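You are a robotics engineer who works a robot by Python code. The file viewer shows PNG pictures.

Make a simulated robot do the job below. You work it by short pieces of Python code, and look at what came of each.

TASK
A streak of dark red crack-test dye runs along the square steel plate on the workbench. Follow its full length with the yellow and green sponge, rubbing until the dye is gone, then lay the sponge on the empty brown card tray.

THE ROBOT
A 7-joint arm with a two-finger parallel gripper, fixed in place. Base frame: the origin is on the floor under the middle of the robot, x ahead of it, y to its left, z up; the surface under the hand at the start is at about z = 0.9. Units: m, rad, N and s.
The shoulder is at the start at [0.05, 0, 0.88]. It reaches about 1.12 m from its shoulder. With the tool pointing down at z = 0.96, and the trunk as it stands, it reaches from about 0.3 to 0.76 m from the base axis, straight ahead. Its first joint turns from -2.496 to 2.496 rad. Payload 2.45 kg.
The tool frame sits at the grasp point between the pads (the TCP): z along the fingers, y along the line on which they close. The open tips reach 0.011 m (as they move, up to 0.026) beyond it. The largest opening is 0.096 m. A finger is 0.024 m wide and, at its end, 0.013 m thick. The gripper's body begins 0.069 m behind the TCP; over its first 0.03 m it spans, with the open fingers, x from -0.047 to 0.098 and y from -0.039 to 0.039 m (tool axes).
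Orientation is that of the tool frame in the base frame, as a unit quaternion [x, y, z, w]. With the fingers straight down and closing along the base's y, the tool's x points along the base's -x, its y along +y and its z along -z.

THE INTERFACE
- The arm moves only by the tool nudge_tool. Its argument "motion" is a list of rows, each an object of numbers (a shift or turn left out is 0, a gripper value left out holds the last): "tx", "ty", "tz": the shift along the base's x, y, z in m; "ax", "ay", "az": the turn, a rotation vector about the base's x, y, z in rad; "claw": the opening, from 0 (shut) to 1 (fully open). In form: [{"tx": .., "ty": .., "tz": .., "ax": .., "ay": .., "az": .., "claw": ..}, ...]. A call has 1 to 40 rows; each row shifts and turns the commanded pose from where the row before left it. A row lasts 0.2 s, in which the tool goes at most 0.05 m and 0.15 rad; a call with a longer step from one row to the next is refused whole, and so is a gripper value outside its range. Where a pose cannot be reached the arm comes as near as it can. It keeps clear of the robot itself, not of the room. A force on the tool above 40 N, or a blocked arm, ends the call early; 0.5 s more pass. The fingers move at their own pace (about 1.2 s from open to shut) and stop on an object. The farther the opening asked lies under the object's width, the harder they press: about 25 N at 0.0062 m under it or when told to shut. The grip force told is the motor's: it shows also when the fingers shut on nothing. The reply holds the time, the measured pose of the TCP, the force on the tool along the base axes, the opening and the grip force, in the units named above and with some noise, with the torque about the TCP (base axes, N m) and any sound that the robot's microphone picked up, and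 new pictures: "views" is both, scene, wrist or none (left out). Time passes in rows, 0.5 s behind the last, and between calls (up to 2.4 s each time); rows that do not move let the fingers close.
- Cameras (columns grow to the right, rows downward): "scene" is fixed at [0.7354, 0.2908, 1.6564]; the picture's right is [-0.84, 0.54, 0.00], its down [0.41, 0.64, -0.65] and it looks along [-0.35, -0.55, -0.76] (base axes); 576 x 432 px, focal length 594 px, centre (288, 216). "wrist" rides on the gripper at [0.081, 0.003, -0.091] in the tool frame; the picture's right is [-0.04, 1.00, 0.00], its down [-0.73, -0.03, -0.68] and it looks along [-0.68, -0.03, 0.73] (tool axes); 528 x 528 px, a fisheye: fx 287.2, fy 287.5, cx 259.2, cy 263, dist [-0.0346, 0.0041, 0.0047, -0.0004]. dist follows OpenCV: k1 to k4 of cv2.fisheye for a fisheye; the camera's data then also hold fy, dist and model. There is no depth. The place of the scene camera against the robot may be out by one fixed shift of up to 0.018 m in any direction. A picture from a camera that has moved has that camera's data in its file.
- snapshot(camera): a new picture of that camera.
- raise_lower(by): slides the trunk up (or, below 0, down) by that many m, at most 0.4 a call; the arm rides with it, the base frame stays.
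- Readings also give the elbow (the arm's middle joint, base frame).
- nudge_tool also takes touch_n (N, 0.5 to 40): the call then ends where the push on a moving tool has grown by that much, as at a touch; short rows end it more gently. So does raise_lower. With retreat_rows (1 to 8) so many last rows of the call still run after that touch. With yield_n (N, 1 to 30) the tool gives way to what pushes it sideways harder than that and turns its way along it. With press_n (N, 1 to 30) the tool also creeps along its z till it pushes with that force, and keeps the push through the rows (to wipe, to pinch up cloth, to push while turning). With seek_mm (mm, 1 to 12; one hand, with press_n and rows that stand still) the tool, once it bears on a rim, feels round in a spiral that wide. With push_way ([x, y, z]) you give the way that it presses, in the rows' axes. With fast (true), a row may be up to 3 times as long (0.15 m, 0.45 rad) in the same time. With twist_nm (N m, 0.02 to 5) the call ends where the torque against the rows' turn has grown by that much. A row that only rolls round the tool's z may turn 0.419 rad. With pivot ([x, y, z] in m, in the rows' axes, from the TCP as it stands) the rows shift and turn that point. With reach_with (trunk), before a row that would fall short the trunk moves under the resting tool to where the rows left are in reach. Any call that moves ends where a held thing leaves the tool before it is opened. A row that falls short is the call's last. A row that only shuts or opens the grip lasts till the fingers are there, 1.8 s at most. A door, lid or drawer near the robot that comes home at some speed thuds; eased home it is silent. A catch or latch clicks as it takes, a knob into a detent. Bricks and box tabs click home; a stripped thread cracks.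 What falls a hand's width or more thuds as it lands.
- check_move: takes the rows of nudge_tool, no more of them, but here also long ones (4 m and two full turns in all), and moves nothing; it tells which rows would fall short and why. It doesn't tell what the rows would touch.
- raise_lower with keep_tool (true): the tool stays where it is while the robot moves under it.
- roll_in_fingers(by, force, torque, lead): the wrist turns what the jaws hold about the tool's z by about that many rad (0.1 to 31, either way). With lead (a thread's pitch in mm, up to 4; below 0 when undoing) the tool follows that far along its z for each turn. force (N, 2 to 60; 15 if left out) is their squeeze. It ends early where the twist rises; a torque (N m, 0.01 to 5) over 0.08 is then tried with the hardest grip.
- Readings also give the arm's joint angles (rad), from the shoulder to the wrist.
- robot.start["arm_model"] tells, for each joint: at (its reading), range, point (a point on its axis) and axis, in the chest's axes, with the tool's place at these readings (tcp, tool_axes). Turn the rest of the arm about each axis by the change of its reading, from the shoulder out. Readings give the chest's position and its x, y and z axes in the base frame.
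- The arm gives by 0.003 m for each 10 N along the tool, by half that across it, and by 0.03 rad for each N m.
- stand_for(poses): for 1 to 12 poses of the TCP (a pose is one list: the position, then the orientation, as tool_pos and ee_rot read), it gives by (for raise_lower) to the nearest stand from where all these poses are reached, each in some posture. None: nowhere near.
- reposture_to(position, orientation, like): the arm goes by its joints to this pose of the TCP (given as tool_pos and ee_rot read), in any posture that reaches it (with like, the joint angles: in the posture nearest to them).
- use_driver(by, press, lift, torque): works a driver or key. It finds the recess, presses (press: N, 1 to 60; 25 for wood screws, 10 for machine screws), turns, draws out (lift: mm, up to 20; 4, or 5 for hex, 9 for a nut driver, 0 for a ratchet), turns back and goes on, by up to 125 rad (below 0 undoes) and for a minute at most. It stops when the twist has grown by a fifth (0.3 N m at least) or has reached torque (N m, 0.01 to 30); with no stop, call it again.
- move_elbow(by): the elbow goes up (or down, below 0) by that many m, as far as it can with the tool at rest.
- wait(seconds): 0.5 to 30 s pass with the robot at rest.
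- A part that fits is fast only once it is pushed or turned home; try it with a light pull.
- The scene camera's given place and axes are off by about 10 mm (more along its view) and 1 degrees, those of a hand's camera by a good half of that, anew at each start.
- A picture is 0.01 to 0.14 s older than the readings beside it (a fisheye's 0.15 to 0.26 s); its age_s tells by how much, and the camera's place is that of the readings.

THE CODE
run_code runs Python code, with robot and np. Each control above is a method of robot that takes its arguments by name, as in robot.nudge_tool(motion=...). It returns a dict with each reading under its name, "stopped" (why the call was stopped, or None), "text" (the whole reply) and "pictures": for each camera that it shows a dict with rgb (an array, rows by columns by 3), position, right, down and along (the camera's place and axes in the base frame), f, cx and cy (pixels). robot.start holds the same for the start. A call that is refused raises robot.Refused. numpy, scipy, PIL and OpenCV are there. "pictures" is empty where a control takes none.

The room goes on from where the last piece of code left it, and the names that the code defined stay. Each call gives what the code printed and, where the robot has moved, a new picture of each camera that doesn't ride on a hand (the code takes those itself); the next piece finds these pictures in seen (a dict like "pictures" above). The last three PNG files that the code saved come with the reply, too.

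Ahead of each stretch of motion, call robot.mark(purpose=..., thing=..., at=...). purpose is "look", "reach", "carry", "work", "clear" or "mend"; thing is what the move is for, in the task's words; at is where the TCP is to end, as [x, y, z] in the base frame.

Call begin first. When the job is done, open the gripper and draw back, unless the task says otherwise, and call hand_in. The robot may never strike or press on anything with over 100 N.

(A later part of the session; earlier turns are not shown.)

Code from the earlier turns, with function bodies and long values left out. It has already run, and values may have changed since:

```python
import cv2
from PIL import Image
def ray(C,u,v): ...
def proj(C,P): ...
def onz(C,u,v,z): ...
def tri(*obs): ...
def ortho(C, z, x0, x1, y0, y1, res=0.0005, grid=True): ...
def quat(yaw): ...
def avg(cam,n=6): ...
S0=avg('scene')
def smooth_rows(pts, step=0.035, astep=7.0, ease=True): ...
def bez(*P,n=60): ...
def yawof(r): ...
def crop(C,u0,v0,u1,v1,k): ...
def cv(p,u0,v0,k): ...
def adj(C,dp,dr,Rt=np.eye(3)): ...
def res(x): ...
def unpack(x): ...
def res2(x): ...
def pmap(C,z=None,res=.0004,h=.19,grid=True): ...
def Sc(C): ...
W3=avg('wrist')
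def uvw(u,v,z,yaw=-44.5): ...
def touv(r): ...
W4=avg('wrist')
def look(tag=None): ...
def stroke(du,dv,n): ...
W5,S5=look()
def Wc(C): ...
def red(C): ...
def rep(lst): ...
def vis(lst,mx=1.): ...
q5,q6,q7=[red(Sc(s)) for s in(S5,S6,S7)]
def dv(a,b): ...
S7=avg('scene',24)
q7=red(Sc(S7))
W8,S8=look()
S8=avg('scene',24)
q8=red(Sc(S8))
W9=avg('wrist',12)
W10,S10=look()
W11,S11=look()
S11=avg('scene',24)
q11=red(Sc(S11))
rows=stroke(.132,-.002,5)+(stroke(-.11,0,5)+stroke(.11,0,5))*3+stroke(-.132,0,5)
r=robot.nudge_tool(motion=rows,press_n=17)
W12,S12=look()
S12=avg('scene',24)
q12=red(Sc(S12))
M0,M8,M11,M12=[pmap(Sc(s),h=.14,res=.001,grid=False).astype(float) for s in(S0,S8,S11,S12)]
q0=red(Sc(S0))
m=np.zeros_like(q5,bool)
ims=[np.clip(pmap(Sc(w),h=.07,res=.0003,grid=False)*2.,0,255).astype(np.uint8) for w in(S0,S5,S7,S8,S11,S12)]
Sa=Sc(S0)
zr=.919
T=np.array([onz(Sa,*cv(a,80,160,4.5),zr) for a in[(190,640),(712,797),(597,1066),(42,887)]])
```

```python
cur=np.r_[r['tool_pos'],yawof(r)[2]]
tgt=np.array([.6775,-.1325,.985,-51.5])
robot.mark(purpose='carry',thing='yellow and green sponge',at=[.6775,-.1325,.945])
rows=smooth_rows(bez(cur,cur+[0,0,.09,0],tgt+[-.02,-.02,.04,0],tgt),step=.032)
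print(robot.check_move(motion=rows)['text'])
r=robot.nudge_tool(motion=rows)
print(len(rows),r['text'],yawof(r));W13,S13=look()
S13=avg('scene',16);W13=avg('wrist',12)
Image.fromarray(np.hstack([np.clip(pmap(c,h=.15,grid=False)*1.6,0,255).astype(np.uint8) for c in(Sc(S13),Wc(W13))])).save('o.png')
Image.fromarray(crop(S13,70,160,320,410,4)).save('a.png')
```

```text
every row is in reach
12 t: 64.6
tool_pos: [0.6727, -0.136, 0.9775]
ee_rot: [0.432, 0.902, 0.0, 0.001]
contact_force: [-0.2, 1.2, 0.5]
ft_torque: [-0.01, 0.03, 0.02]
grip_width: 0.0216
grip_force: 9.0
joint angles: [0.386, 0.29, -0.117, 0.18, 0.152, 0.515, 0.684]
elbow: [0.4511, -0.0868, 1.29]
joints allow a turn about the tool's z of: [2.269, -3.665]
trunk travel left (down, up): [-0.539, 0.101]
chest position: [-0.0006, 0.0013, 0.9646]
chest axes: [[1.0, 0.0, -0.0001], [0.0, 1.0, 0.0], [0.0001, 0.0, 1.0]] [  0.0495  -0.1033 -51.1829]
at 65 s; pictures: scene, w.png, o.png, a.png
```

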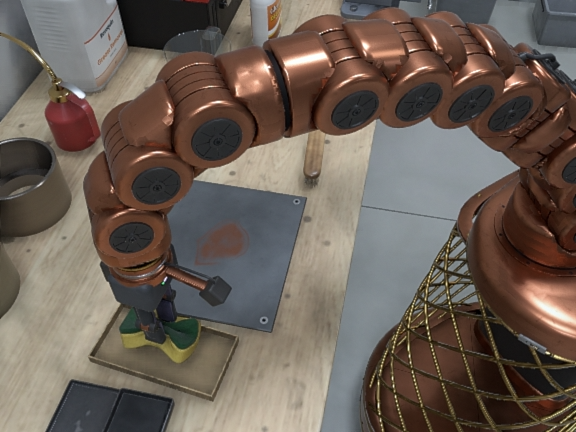

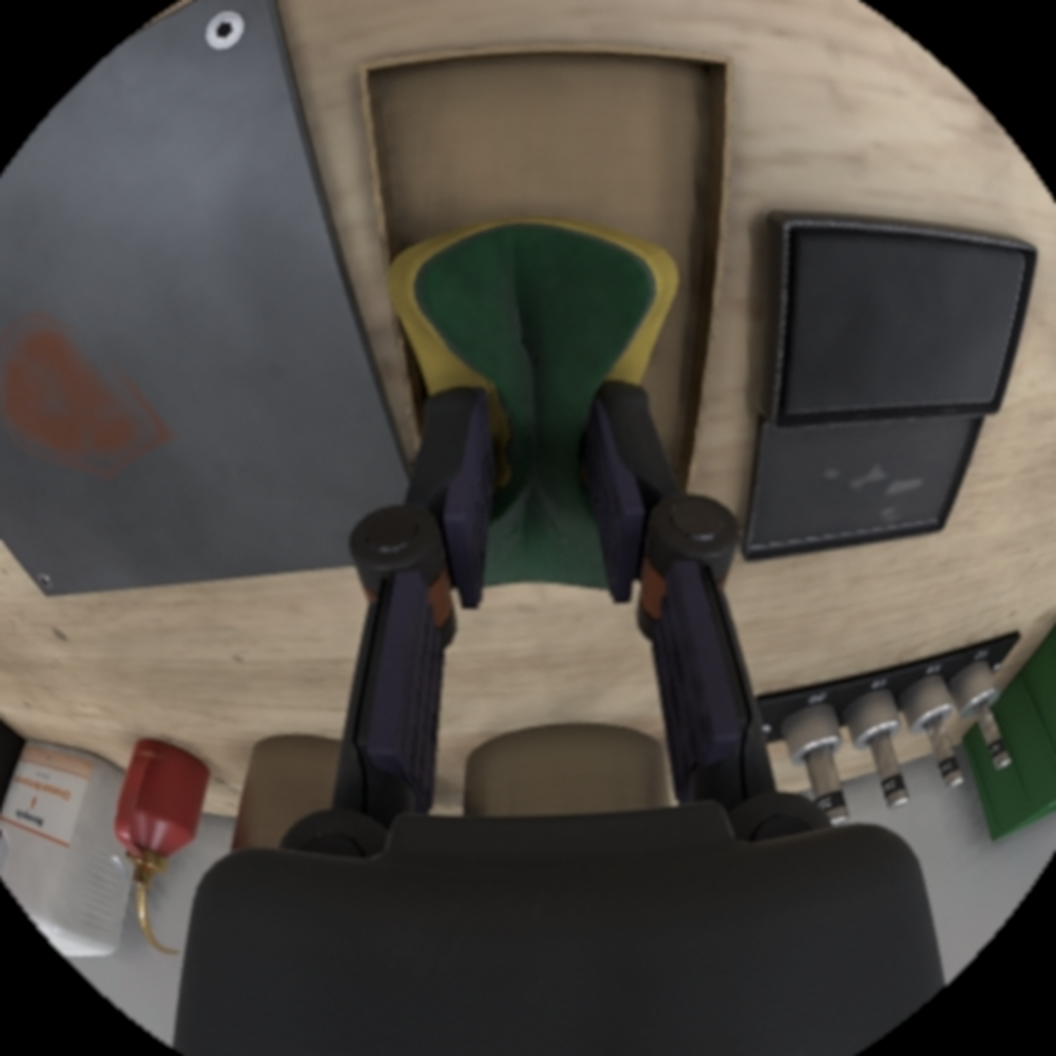

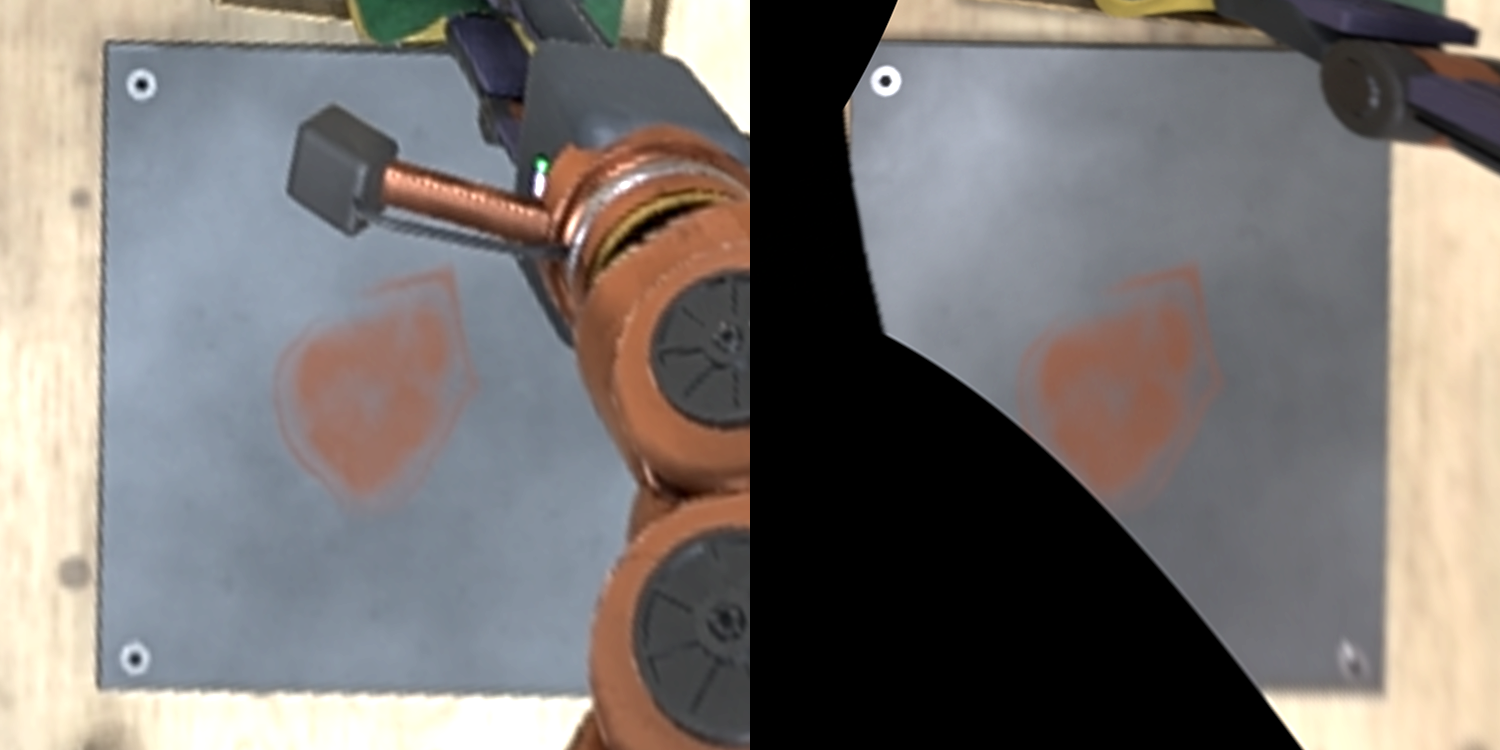

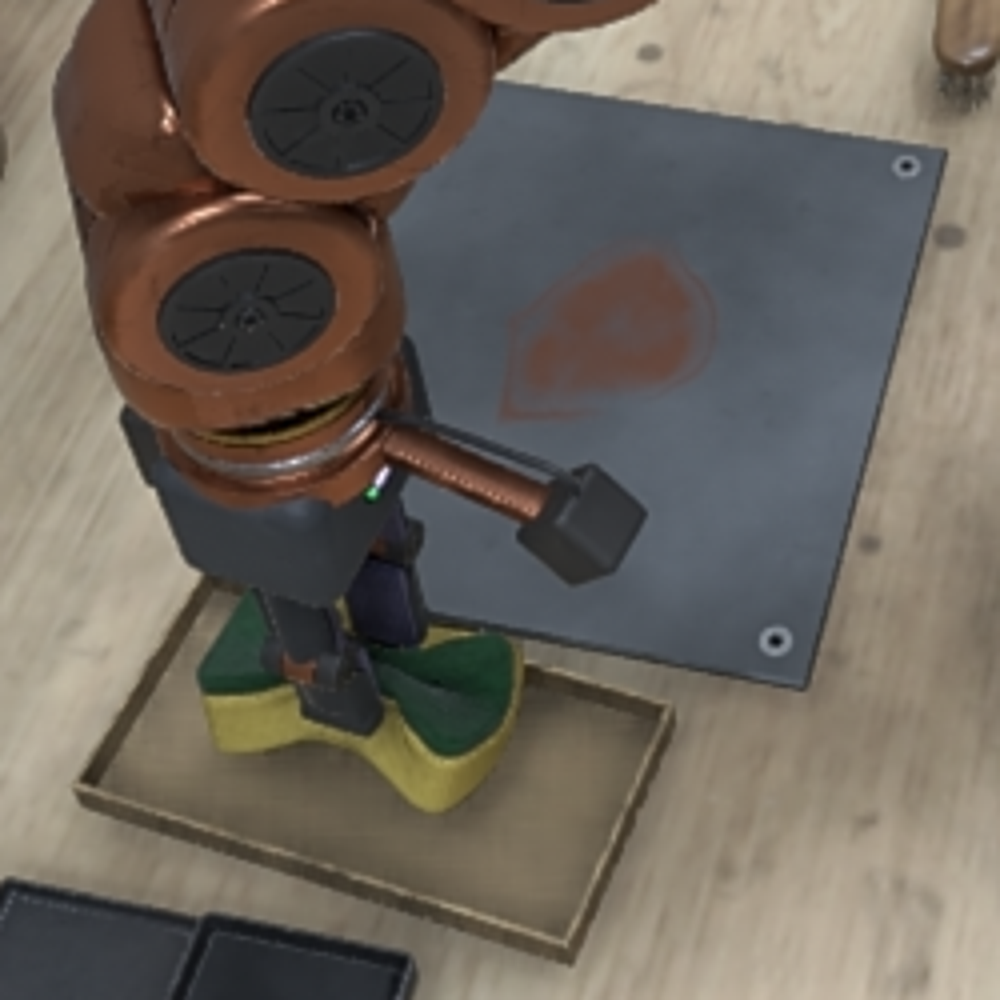

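```python
robot.mark(purpose='carry',thing='yellow and green sponge',at=[.678,-.132,.95])
rows=[dict(tx=.003,ty=.002,tz=-.003),dict(tx=.0023,ty=.002,tz=-.004)]+[dict(tz=-.004)]*6
r=robot.nudge_tool(motion=rows,touch_n=2.0)
print(r['text'],yawof(r));W14,S14=look()
Image.fromarray(crop(S14,70,250,260,410,6)).save('a.png')
```

```text
t: 66.7
tool_pos: [0.6807, -0.1305, 0.9557]
ee_rot: [0.432, 0.902, 0.0, 0.003]
contact_force: [0.3, -0.5, 2.1]
ft_torque: [-0.01, 0.01, -0.01]
grip_width: 0.022
grip_force: 8.9
joint angles: [0.379, 0.298, -0.12, 0.183, 0.15, 0.496, 0.695]
elbow: [0.4585, -0.0852, 1.2749]
joints allow a turn about the tool's z of: [2.269, -3.665]
trunk travel left (down, up): [-0.539, 0.101]
chest position: [-0.0008, 0.0014, 0.9646]
chest axes: [[1.0, 0.0, 0.0001], [0.0, 1.0, -0.0001], [-0.0001, 0.0001, 1.0]]
stopped in row 8: the force on the tool changed by as much as was asked; the commanded pose now lies on the row's line, as far along as the tool got [  0.1485  -0.31   -51.1832]
at 67 s; pictures: scene, w.png, a.png
```

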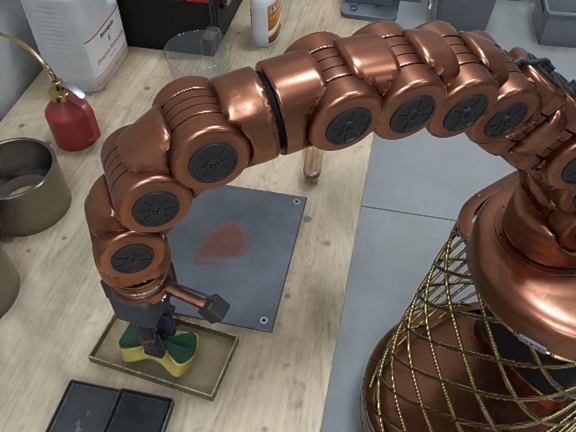

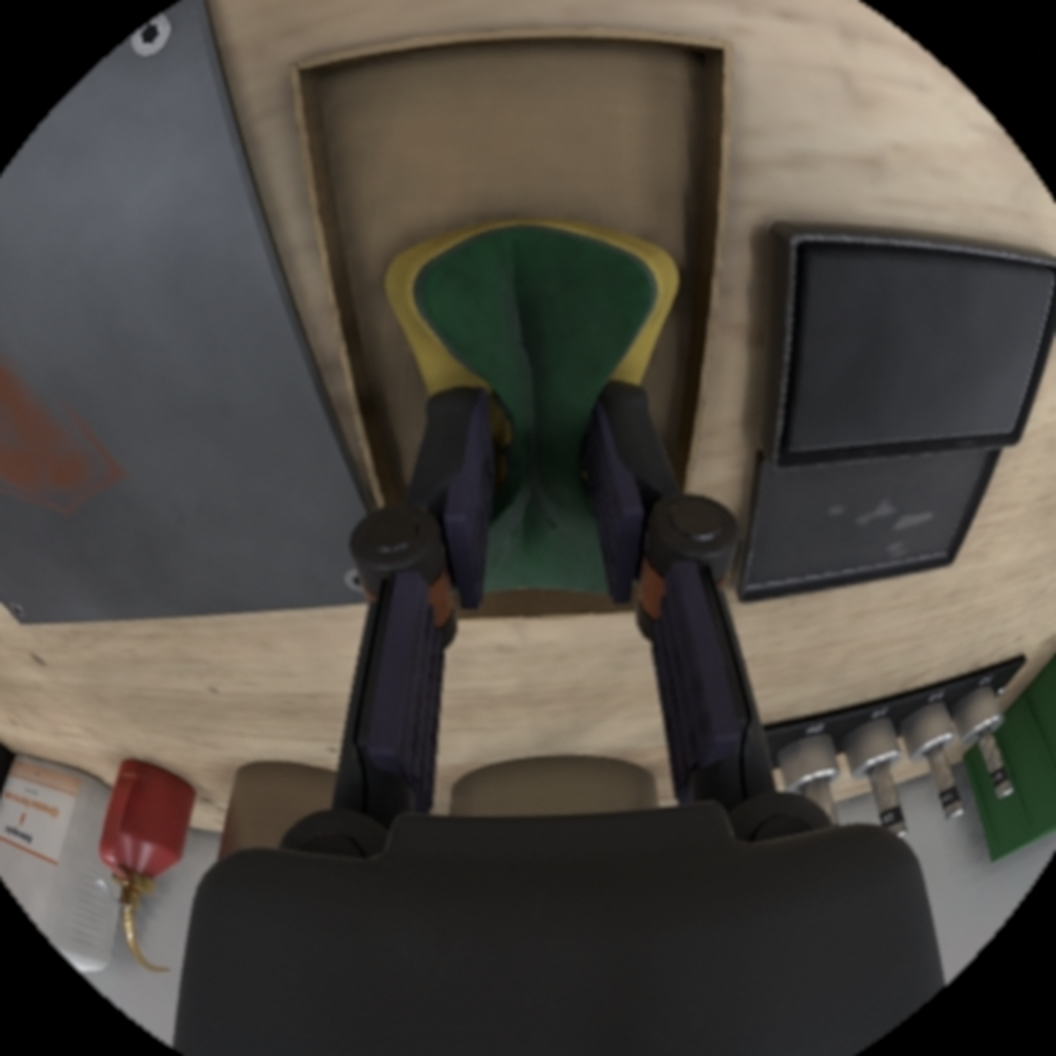

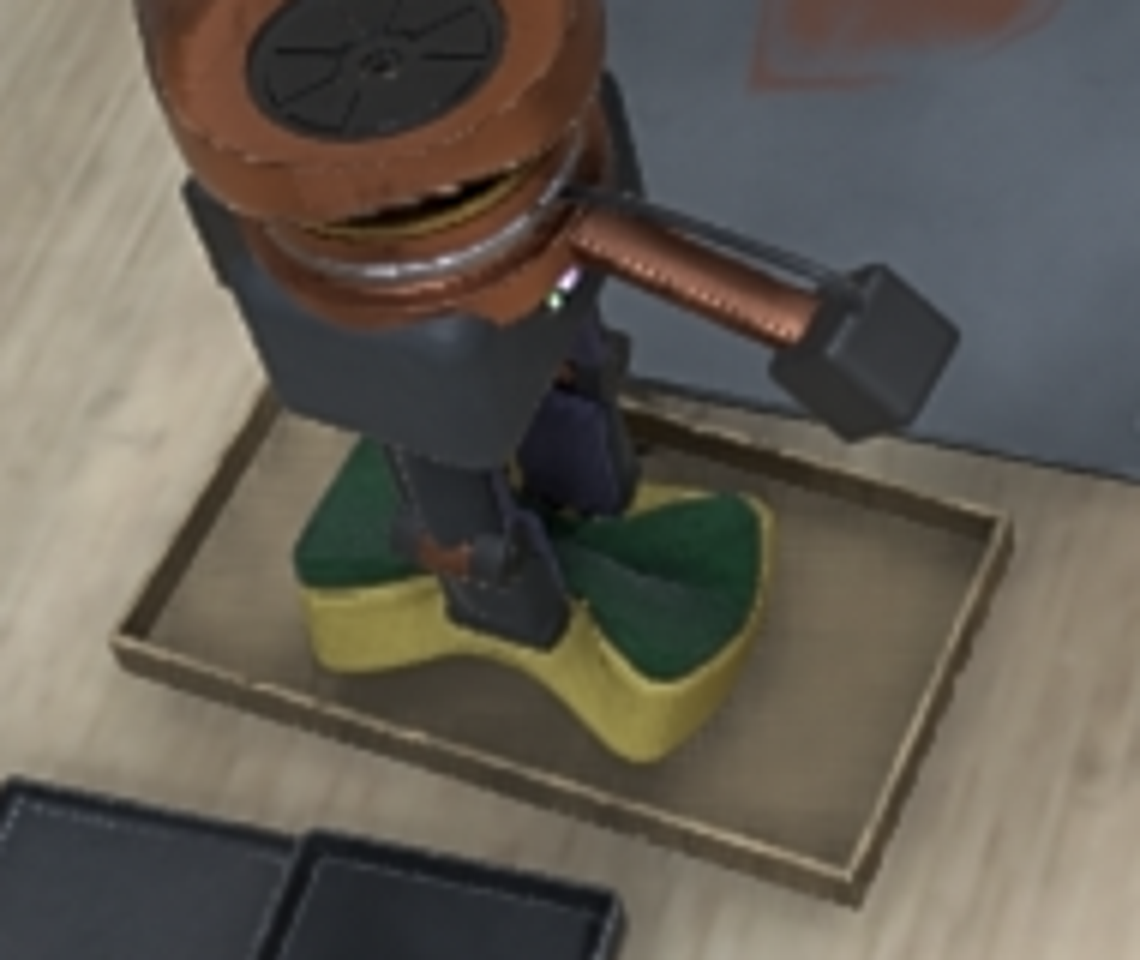

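```python
cur=np.r_[r['tool_pos'],yawof(r)[2]]
tgt=cur+[-.04,0,.15,0]
robot.mark(purpose='clear',thing='yellow and green sponge',at=list(tgt[:3]))
rows=[dict(claw=c,tx=-.0005,ty=-.0004,tz=-.0005) for c in(.34,.48,.62,.76,.9)]+[dict(claw=1.,tz=.001)]
rows+=smooth_rows(bez(cur,cur+[0,0,.09,0],tgt),step=.03)
r=robot.nudge_tool(motion=rows)
print(r['text'],yawof(r));W15,S15=look()
Image.fromarray(crop(S15,70,160,320,410,4)).save('a.png')
```

```text
t: 71.2
tool_pos: [0.6398, -0.1332, 1.1055]
ee_rot: [0.432, 0.902, 0.001, 0.001]
contact_force: [0.3, 0.3, 0.2]
ft_torque: [0.02, 0.02, 0.02]
grip_width: 0.0958
grip_force: 0.0
joint angles: [0.374, 0.255, -0.086, 0.119, 0.133, 0.63, 0.682]
elbow: [0.4092, -0.086, 1.3519]
joints allow a turn about the tool's z of: [2.269, -3.665]
trunk travel left (down, up): [-0.539, 0.101]
chest position: [-0.0006, 0.0013, 0.9646]
chest axes: [[1.0, 0.0, -0.0001], [0.0, 1.0, 0.0], [0.0001, 0.0, 1.0]] [  0.1528  -0.0538 -51.1829]
at 71 s; pictures: scene, w.png, a.png
```

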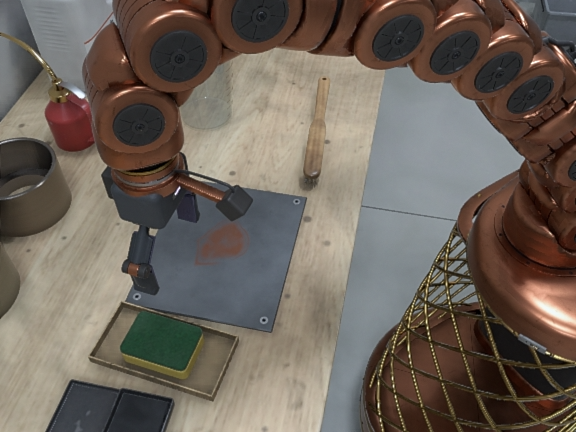

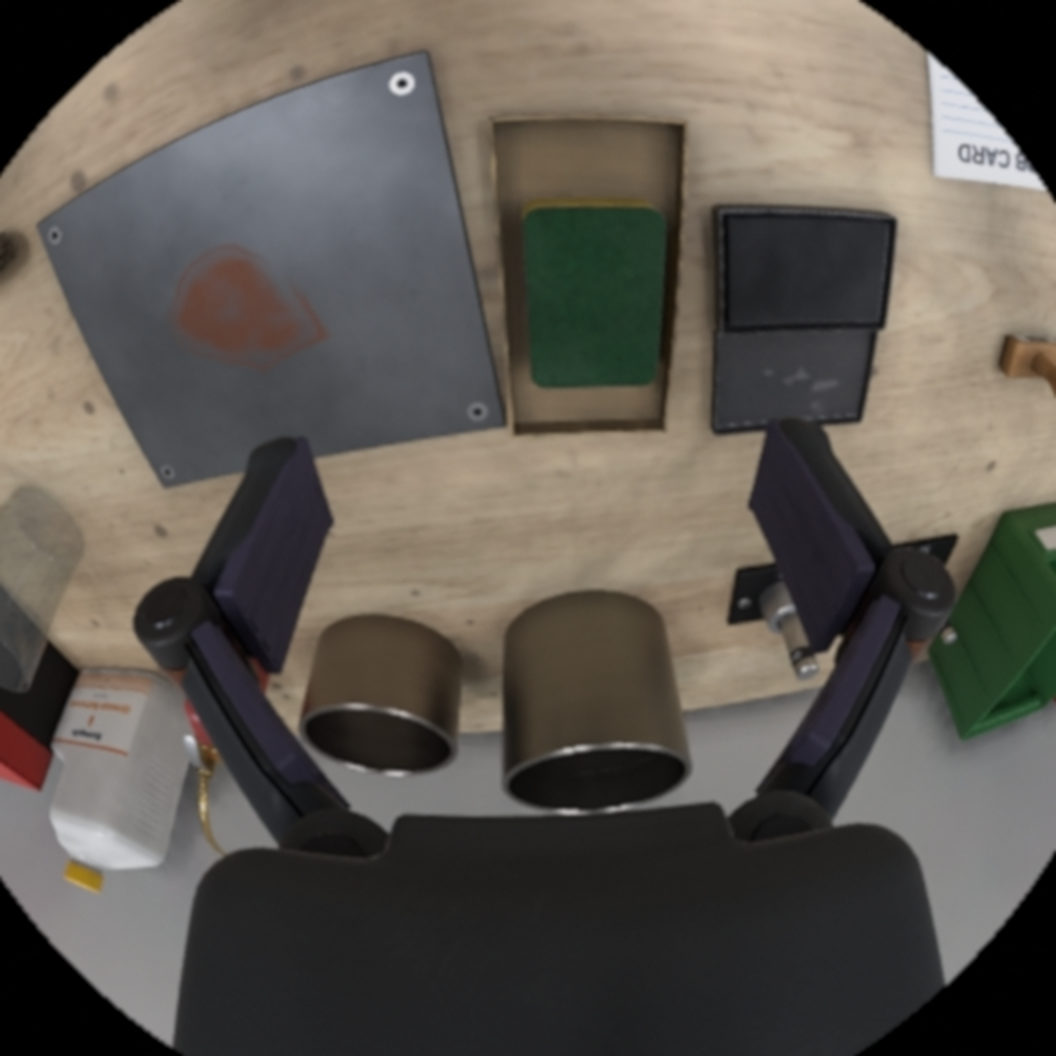

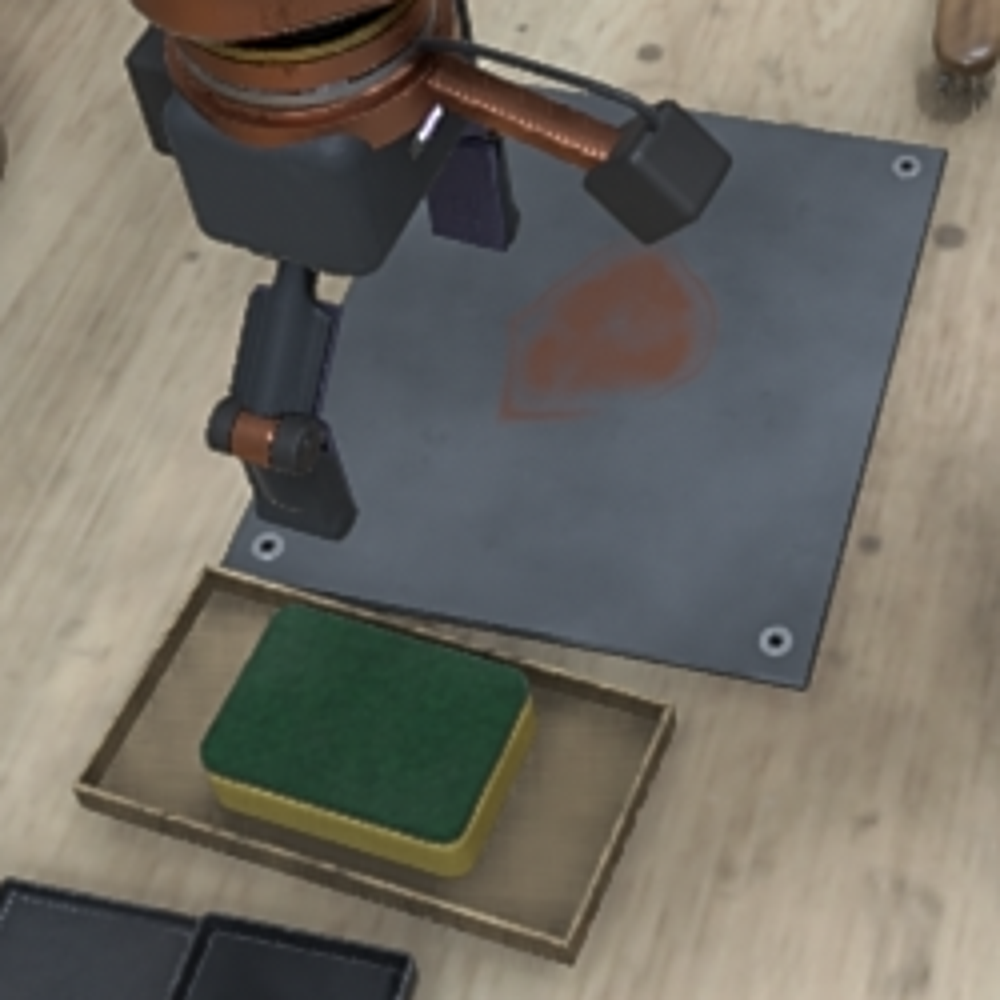

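Request:
hand_in()

```text
Handed in.
```

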